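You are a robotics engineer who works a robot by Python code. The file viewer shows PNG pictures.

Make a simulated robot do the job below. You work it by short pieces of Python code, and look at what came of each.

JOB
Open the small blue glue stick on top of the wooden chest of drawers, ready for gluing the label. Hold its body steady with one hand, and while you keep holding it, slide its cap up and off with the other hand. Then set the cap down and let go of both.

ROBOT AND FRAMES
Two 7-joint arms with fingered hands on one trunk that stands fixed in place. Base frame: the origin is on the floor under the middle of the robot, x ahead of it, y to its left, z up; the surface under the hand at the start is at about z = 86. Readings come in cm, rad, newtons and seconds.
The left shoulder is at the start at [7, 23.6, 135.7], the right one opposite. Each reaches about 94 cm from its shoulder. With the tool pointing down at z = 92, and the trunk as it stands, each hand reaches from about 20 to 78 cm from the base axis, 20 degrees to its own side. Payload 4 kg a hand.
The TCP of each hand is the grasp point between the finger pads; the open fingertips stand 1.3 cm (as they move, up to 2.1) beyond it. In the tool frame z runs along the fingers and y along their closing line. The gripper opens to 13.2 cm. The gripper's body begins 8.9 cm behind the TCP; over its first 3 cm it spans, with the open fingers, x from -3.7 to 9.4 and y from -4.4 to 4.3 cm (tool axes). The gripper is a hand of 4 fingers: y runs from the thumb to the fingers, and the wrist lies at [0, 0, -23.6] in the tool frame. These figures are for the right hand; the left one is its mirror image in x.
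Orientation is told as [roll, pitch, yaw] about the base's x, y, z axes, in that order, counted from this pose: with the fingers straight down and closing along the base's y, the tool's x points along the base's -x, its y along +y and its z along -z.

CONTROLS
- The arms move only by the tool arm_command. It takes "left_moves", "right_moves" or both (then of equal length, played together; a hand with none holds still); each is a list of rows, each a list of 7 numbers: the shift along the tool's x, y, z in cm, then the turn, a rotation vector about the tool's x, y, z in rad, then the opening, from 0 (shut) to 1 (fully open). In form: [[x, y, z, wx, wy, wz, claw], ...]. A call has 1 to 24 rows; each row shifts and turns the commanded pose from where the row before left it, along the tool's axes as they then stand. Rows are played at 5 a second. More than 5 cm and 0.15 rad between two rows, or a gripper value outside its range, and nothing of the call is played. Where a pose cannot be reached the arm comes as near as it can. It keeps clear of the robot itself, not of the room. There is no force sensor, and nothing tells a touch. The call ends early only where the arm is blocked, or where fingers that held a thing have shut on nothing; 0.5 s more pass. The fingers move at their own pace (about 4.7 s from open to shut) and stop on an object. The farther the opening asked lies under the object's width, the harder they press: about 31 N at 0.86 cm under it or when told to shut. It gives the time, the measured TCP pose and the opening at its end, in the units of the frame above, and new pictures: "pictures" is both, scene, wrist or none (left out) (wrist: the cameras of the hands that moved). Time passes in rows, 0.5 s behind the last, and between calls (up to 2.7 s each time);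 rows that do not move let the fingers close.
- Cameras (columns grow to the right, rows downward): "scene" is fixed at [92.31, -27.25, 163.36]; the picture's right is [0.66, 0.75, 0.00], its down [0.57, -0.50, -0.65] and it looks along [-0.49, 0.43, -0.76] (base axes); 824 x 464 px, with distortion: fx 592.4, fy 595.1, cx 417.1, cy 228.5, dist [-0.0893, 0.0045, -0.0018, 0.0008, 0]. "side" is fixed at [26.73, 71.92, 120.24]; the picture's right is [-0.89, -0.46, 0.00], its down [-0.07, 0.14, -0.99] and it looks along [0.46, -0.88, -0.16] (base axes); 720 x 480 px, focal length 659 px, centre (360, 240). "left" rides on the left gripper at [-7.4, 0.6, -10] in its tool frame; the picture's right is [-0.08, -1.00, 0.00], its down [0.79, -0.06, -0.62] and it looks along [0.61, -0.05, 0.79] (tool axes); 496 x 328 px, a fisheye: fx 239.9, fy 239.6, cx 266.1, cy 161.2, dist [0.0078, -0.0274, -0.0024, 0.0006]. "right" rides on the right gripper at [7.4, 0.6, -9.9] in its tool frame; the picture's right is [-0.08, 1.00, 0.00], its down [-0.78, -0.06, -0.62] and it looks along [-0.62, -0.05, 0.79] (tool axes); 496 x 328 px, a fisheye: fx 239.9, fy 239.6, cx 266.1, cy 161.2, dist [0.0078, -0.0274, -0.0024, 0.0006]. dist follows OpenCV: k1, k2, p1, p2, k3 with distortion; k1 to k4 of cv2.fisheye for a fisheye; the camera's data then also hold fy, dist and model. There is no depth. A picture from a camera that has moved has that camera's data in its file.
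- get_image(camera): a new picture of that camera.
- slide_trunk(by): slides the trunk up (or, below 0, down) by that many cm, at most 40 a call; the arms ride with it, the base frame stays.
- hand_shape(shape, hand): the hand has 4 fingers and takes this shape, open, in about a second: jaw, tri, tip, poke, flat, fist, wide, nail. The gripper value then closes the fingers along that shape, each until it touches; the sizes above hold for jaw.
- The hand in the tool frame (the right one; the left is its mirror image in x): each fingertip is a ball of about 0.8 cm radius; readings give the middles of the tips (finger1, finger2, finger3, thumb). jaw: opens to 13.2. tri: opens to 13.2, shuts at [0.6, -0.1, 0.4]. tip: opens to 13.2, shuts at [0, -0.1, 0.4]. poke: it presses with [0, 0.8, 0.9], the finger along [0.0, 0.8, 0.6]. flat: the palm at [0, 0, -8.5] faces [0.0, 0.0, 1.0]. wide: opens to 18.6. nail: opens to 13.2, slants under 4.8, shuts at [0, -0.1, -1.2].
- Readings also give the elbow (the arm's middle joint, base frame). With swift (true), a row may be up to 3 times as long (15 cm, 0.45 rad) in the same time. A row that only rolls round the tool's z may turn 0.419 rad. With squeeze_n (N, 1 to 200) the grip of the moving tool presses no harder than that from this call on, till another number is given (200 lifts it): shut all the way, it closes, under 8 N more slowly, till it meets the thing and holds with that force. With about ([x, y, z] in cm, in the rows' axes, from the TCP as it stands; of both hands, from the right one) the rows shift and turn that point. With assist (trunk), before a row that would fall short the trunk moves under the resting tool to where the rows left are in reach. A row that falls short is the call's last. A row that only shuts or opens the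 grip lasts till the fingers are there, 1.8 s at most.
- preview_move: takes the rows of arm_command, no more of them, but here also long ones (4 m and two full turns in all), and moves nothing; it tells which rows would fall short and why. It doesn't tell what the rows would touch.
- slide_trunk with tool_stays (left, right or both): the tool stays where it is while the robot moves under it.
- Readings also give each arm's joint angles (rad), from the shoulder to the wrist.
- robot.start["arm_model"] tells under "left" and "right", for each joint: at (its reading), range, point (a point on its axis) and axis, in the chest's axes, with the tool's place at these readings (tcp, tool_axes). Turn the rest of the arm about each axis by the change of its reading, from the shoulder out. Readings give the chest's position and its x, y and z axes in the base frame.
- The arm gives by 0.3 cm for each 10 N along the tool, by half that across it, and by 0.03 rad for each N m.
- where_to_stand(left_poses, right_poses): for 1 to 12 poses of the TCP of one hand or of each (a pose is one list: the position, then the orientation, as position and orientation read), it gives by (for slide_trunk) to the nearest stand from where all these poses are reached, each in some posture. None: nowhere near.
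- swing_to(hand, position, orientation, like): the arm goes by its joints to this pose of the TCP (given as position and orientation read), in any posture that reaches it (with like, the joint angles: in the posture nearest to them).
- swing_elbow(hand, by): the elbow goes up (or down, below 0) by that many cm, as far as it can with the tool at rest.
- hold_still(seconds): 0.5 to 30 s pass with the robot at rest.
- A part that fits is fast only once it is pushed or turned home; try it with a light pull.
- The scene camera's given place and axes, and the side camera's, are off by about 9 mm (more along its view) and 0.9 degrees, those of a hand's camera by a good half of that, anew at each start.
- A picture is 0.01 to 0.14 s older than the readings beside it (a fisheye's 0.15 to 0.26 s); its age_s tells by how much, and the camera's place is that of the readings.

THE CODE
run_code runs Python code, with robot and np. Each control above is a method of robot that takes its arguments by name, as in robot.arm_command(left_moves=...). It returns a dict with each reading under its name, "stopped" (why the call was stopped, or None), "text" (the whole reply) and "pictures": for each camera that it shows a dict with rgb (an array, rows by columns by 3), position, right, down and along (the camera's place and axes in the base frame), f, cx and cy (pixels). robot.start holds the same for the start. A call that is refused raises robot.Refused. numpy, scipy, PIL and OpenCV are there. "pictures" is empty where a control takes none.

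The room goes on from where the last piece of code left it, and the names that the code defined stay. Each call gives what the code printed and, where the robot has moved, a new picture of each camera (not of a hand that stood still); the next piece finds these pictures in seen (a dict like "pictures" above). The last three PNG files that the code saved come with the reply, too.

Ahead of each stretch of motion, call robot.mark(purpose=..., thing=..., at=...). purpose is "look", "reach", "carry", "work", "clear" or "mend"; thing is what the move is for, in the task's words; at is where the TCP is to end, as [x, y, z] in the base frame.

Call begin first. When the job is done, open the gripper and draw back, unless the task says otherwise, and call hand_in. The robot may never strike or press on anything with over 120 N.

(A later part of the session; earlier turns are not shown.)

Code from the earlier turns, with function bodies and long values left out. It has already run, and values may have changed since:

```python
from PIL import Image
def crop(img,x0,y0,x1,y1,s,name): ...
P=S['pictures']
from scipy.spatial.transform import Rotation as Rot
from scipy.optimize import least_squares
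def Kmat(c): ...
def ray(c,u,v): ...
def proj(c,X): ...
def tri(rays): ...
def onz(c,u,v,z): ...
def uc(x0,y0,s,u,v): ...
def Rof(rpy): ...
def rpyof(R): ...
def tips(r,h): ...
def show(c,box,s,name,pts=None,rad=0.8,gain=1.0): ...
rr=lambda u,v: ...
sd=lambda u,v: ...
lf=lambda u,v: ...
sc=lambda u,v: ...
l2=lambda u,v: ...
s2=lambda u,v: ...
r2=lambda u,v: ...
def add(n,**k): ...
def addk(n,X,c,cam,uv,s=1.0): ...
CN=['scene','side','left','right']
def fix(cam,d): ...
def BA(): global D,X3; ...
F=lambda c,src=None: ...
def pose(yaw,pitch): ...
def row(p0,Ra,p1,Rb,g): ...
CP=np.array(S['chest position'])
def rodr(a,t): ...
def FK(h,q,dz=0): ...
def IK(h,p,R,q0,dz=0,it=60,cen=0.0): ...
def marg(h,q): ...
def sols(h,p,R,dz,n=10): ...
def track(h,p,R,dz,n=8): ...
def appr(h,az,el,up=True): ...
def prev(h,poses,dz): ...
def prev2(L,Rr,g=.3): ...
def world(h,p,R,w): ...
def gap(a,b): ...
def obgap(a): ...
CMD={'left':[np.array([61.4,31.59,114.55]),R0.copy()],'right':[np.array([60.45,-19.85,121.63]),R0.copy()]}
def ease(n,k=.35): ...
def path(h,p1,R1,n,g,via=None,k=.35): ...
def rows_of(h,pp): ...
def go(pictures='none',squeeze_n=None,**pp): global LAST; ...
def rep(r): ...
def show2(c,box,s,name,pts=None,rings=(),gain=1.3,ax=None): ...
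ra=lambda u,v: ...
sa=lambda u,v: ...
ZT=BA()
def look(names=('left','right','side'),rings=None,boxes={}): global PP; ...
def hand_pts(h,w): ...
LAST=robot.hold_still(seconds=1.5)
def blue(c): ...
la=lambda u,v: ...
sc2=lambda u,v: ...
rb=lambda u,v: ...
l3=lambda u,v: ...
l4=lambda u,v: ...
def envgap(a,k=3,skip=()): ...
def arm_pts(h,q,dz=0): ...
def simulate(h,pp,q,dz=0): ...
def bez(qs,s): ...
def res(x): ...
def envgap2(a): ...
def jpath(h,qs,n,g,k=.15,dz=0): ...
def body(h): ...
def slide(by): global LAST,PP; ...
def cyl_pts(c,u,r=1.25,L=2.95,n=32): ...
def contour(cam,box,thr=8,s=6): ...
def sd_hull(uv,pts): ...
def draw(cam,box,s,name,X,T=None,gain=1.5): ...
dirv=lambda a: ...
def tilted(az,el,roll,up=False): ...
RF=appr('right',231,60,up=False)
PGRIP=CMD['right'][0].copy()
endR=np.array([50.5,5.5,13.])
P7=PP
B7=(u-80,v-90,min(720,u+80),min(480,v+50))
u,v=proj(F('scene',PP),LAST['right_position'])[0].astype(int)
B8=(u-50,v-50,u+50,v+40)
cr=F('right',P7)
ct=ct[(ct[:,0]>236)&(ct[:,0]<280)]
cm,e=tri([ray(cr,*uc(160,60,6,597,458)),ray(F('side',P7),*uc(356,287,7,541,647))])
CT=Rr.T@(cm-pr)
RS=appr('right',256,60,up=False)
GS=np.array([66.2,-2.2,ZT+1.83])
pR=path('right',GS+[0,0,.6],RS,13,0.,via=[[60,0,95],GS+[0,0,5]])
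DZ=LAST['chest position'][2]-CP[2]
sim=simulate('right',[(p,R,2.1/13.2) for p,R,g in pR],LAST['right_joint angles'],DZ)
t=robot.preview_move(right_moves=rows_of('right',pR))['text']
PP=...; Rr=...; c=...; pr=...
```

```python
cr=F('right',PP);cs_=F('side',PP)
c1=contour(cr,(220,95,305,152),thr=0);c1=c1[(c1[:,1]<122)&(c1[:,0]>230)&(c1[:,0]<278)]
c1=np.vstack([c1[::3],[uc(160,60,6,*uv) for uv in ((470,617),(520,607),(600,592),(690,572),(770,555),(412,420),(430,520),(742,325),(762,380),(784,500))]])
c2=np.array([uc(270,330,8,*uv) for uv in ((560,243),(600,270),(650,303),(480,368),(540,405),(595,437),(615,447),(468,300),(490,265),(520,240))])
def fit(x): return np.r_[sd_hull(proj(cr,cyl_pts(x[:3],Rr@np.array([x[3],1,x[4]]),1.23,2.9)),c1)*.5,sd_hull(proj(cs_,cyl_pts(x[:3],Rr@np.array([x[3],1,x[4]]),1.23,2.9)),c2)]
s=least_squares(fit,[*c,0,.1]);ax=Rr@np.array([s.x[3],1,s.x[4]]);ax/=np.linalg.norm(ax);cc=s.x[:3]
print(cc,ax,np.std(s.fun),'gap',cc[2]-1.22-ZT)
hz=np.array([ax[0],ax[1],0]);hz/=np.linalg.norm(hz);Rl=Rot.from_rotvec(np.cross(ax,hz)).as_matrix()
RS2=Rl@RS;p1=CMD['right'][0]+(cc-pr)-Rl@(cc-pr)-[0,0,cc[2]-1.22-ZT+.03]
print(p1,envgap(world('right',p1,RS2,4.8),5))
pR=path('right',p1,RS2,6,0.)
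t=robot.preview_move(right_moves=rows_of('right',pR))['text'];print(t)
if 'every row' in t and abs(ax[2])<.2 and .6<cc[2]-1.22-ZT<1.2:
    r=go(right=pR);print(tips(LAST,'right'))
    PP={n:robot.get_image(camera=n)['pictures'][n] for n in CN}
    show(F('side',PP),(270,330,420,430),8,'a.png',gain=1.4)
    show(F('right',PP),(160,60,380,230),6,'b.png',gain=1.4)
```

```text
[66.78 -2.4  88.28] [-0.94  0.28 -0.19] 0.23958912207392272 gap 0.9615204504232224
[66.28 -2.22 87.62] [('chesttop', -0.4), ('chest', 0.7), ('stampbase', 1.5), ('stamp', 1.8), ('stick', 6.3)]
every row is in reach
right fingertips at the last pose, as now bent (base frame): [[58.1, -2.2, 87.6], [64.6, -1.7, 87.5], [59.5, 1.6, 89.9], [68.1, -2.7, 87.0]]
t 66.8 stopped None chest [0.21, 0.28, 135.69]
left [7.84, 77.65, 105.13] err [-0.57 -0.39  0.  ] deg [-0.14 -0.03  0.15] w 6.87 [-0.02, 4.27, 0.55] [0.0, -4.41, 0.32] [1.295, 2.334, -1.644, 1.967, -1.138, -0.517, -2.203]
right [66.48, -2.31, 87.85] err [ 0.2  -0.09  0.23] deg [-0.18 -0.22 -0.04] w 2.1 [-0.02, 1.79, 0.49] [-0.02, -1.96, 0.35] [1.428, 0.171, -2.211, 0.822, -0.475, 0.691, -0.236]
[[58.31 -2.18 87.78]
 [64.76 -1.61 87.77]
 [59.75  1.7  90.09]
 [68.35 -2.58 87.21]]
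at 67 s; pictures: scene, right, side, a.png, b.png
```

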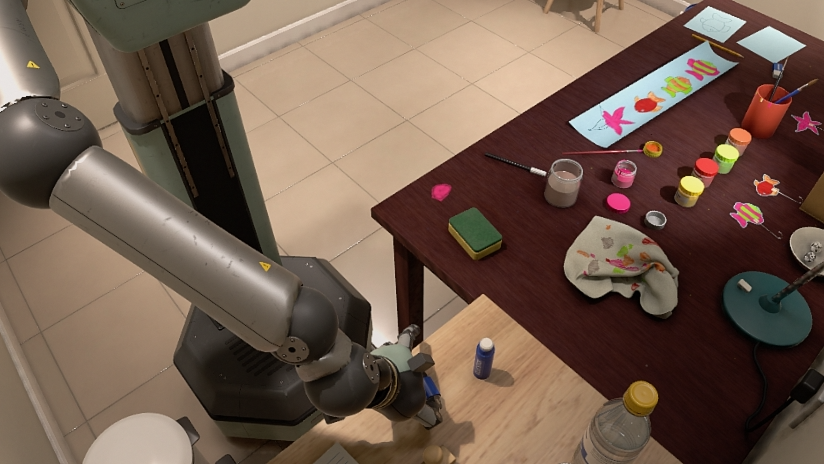

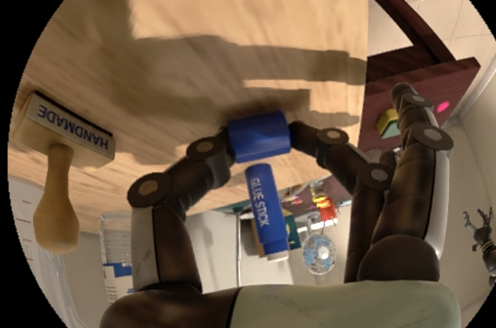

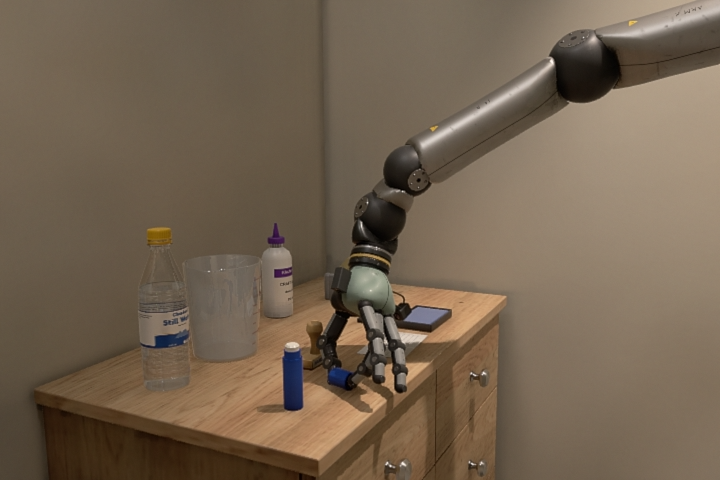

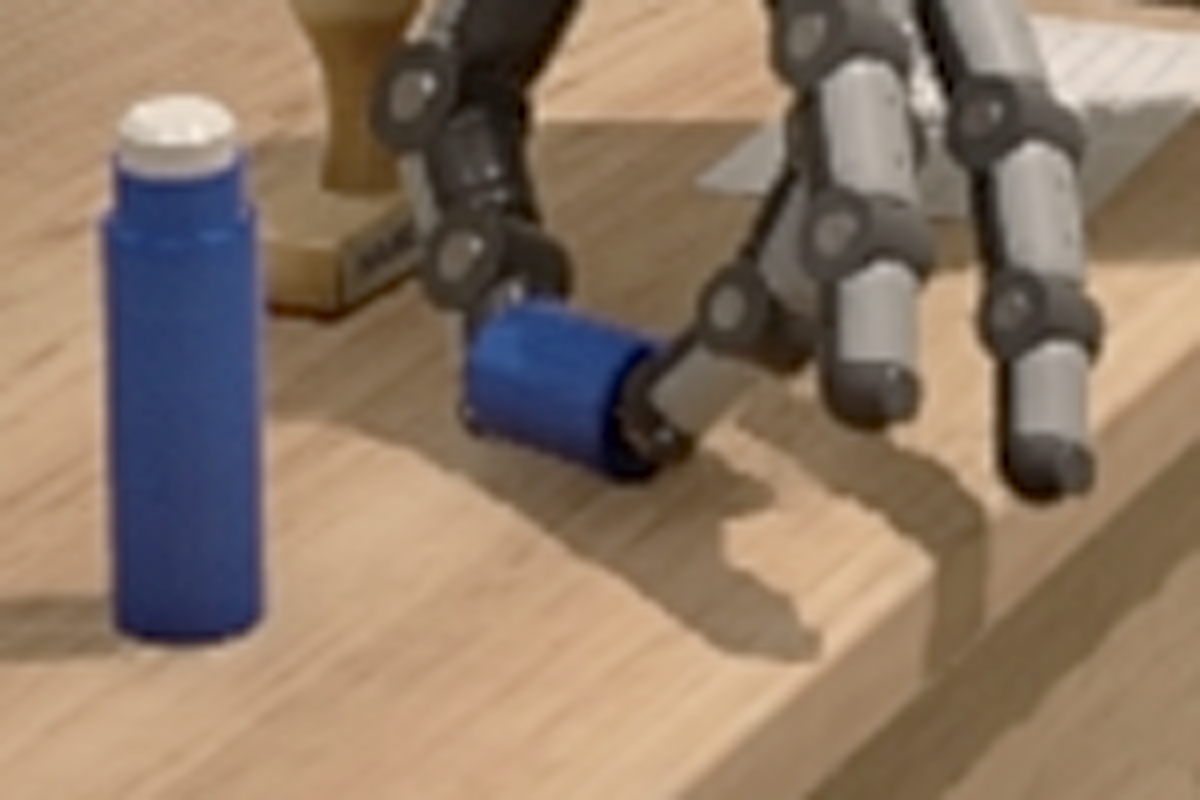

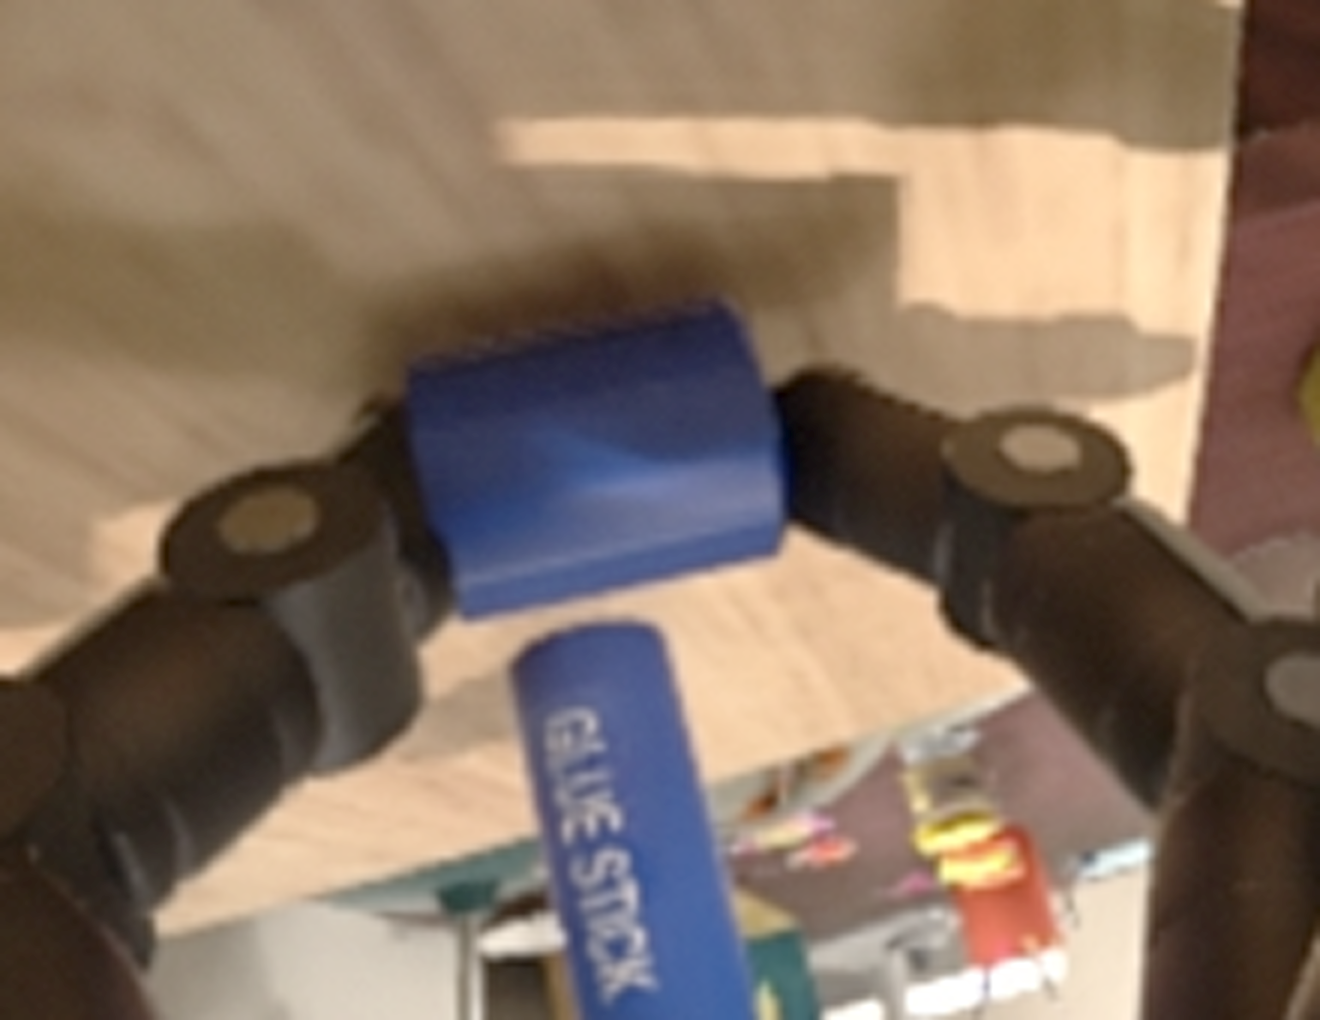

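```python
p=CMD['right'][0].copy()
endR=np.array([58.,-12.,108.])
robot.mark(purpose='clear',thing='cap of the glue stick',at=[float(v) for v in endR])
pR=[(p+[0,0,max(0,.22*(w-2.1)/2)],RS2,w/13.2) for w in (1.9,2.25,2.6,3.0,3.5,4.0,4.5,4.9)]
r=go(right=pR);print(tips(LAST,'right'))
PP={n:robot.get_image(camera=n)['pictures'][n] for n in CN}
show(F('side',PP),(270,330,420,430),8,'a.png',gain=1.4)
show(F('right',PP),(160,60,380,230),6,'b.png',gain=1.4)
```

```text
t 69.9 stopped None chest [0.08, 0.37, 135.67]
left [7.82, 77.65, 105.12] err [-0.59 -0.39 -0.01] deg [-0.14 -0.03  0.15] w 6.87 [-0.02, 4.27, 0.55] [0.0, -4.41, 0.32] [1.295, 2.33, -1.642, 1.967, -1.14, -0.517, -2.201]
right [66.19, -2.25, 88.2] err [-0.09 -0.03  0.27] deg [-0.1  -0.35  0.02] w 5.44 [-0.05, 3.16, 0.42] [-0.02, -3.83, 0.18] [1.436, 0.182, -2.208, 0.845, -0.478, 0.679, -0.237]
[[55.72 -2.3  89.94]
 [63.18 -1.24 88.44]
 [57.18  1.43 92.24]
 [69.85 -3.05 87.37]]
at 70 s; pictures: scene, right, side, a.png, b.png
```

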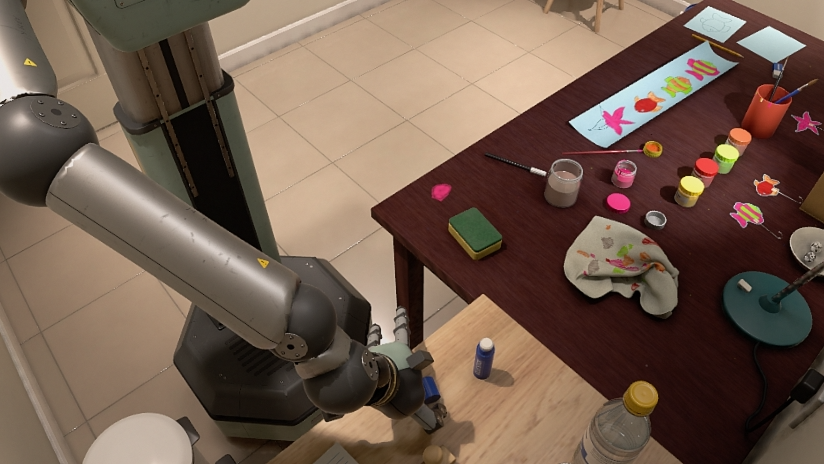

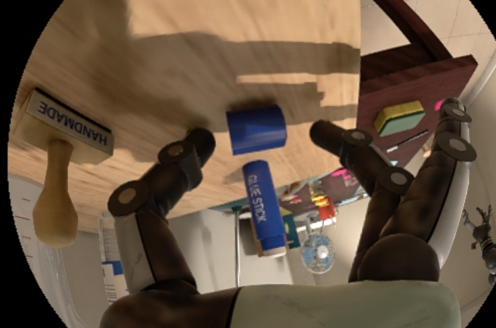

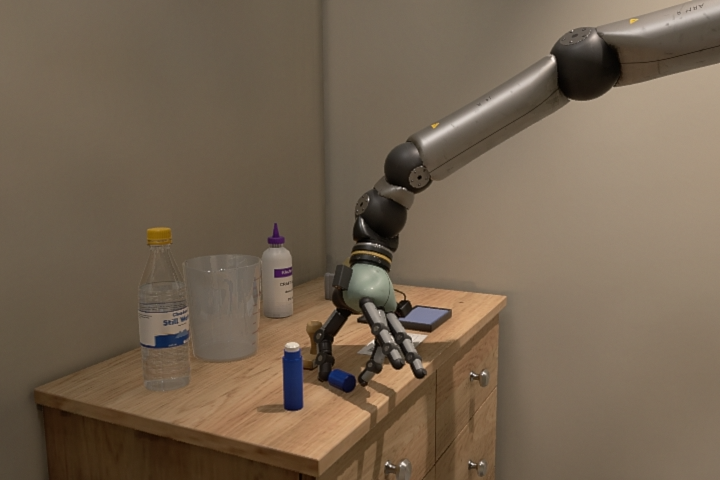

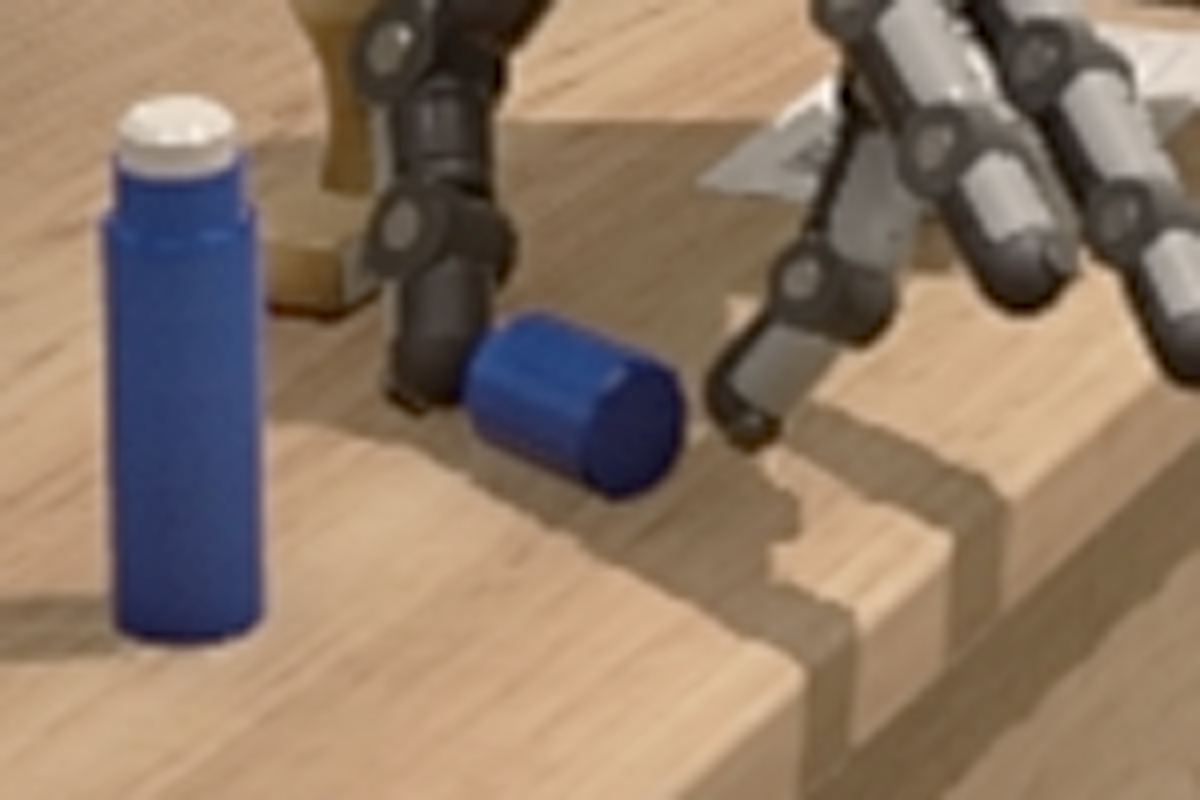

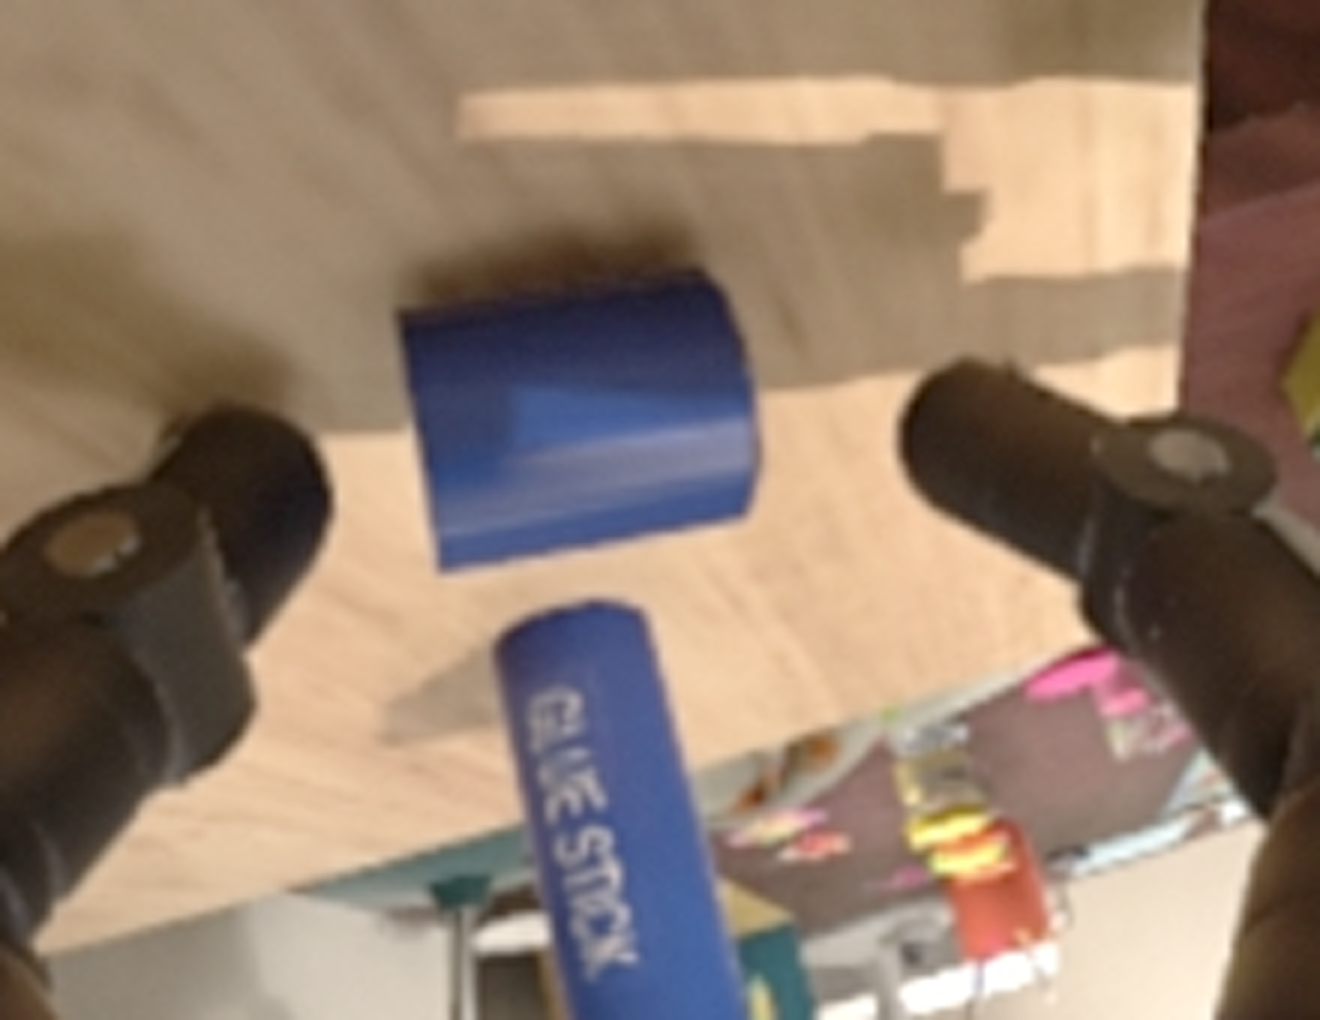

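```python
Pb=PP
p=CMD['right'][0].copy()
pR=path('right',endR,RS,15,4.9/13.2,via=[p+[0,0,9],p+[-1,-1,15]],k=.4)
pR=[(a,R,g if a[2]<95 else 1.) for a,R,g in pR]
sim=simulate('right',[(a,R,max(g,5.5/13.2) if g<1 else 8/13.2) for a,R,g in pR],LAST['right_joint angles'],DZ);print([envgap(a[2],1,skip=('chesttop','chest')) for a in sim])
t=robot.preview_move(right_moves=rows_of('right',pR))['text'];print(t)
if 'every row' in t:
    r=go(right=pR)
    PP={n:robot.get_image(camera=n)['pictures'][n] for n in CN}
    print(blue(Pb['side']),blue(PP['side']))
    show(F('side',PP),(250,310,440,430),6,'a.png',gain=1.3)
    for n,f in (('side','b.png'),('scene','c.png')):
        Image.fromarray(np.clip(np.abs(PP[n]['rgb'].astype(int)-P[n]['rgb'])*3,0,255).astype(np.uint8)).save(f)
```

```text
[[('stampbase', 1.7)], [('stamp', 1.7)], [('stamp', 2.1)], [('stamp', 3.1)], [('stamp', 4.2)], [('stamp', 4.7)], [('stamp', 6.3)], [('stamp', 8.1)], [('stamp', 9.8)], [('stamp', 11.5)], [('stamp', 13.4)], [('wall', 12.5)], [('wall', 11.0)], [('wall', 10.1)], [('wall', 9.7)]]
every row is in reach
right fingertips at the last pose, as now bent (base frame): [[47.4, -12.2, 108.0], [55.0, -11.1, 107.6], [48.5, -8.3, 110.3], [61.9, -12.9, 107.8]]
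t 73.2 stopped None chest [0.26, 0.06, 135.65]
left [7.89, 77.65, 105.13] err [-0.52 -0.39  0.  ] deg [-0.14 -0.03  0.15] w 6.87 [-0.02, 4.27, 0.55] [0.0, -4.41, 0.32] [1.295, 2.33, -1.644, 1.963, -1.138, -0.515, -2.204]
right [57.98, -12.28, 107.95] err [-0.02 -0.28 -0.05] deg [-0.2   0.05  0.03] w 13.19 [0.03, 7.4, 0.48] [0.05, -7.58, 0.37] [1.955, 0.749, -2.152, 1.78, -0.684, 0.346, -0.194]
[([275, 235], 6), ([424, 315], 447), ([183, 319], 3), ([170, 340], 345), ([148, 346], 3), ([293, 380], 1011), ([341, 379], 386)] [([275, 236], 7), ([422, 315], 365), ([442, 312], 3), ([183, 319], 3), ([170, 340], 346), ([148, 346], 2), ([293, 380], 1001), ([342, 379], 394)]
at 73 s; pictures: scene, right, side, a.png, b.png, c.png
```

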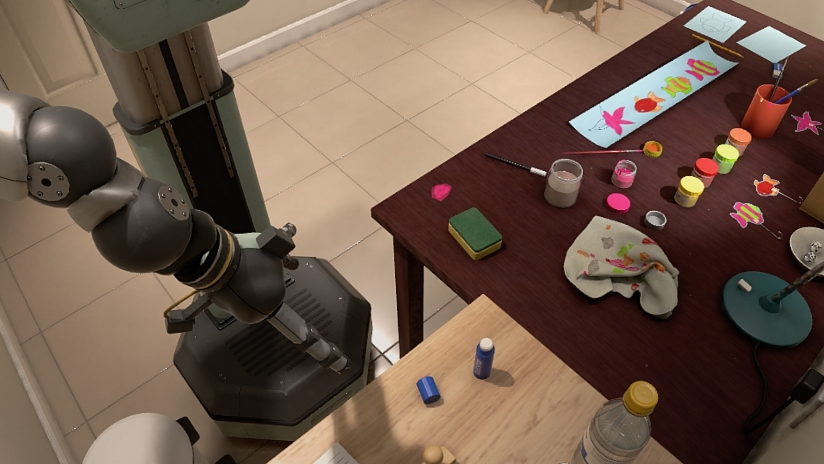

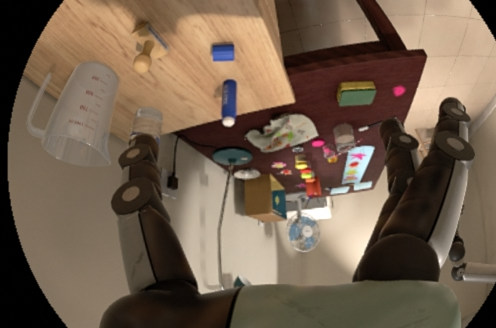

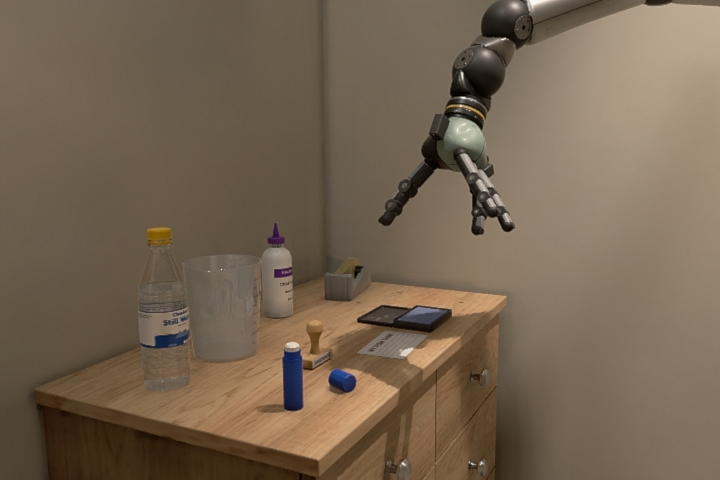

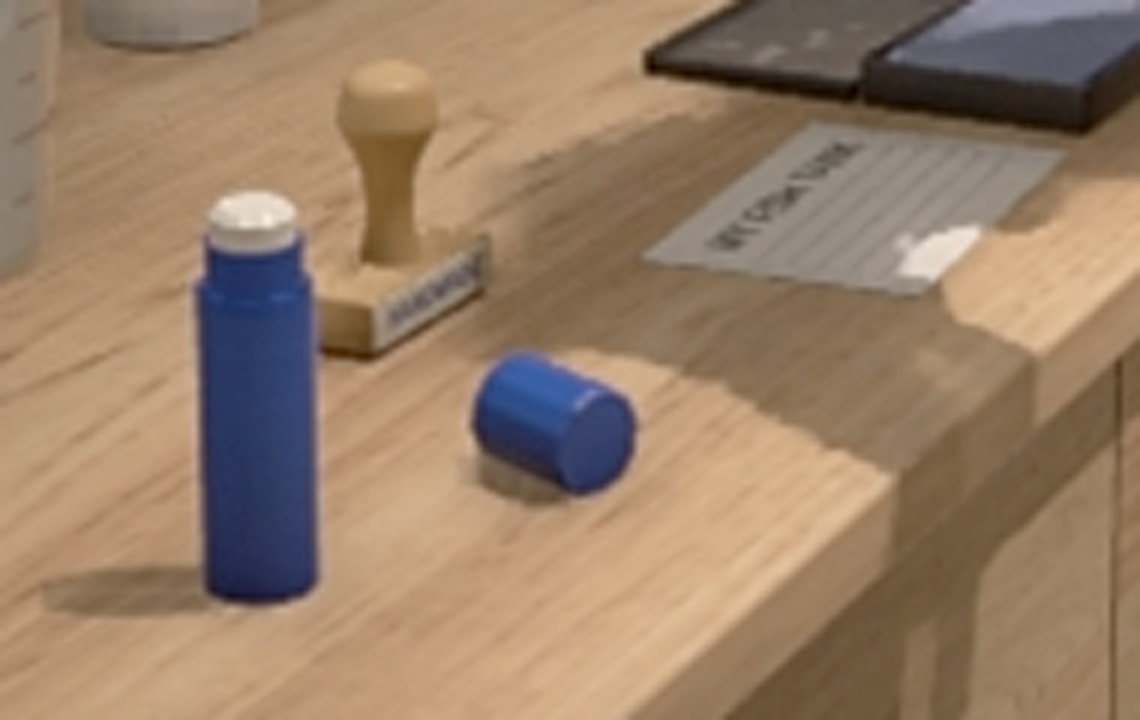

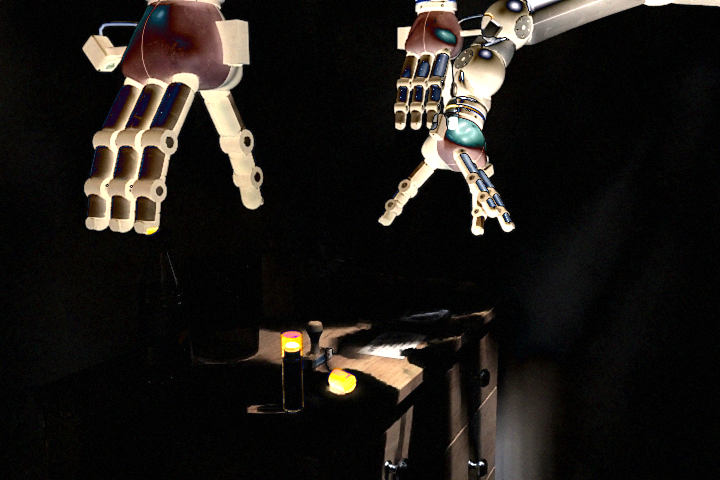

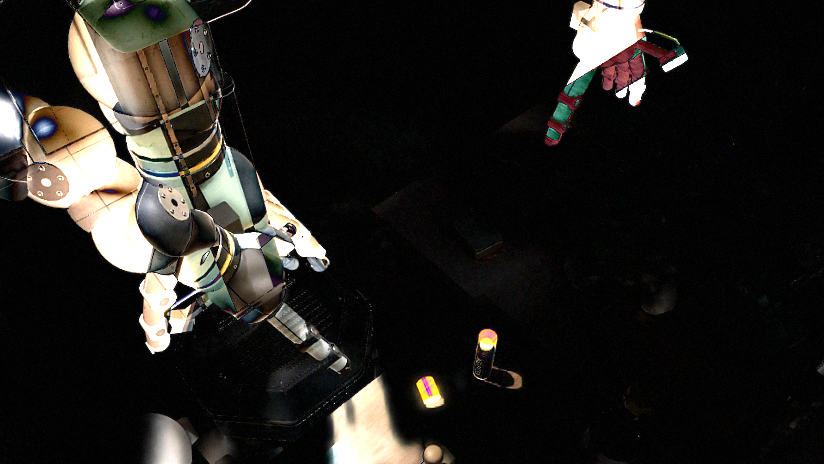

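Request:
hand_in()

```text
Handed in.
```

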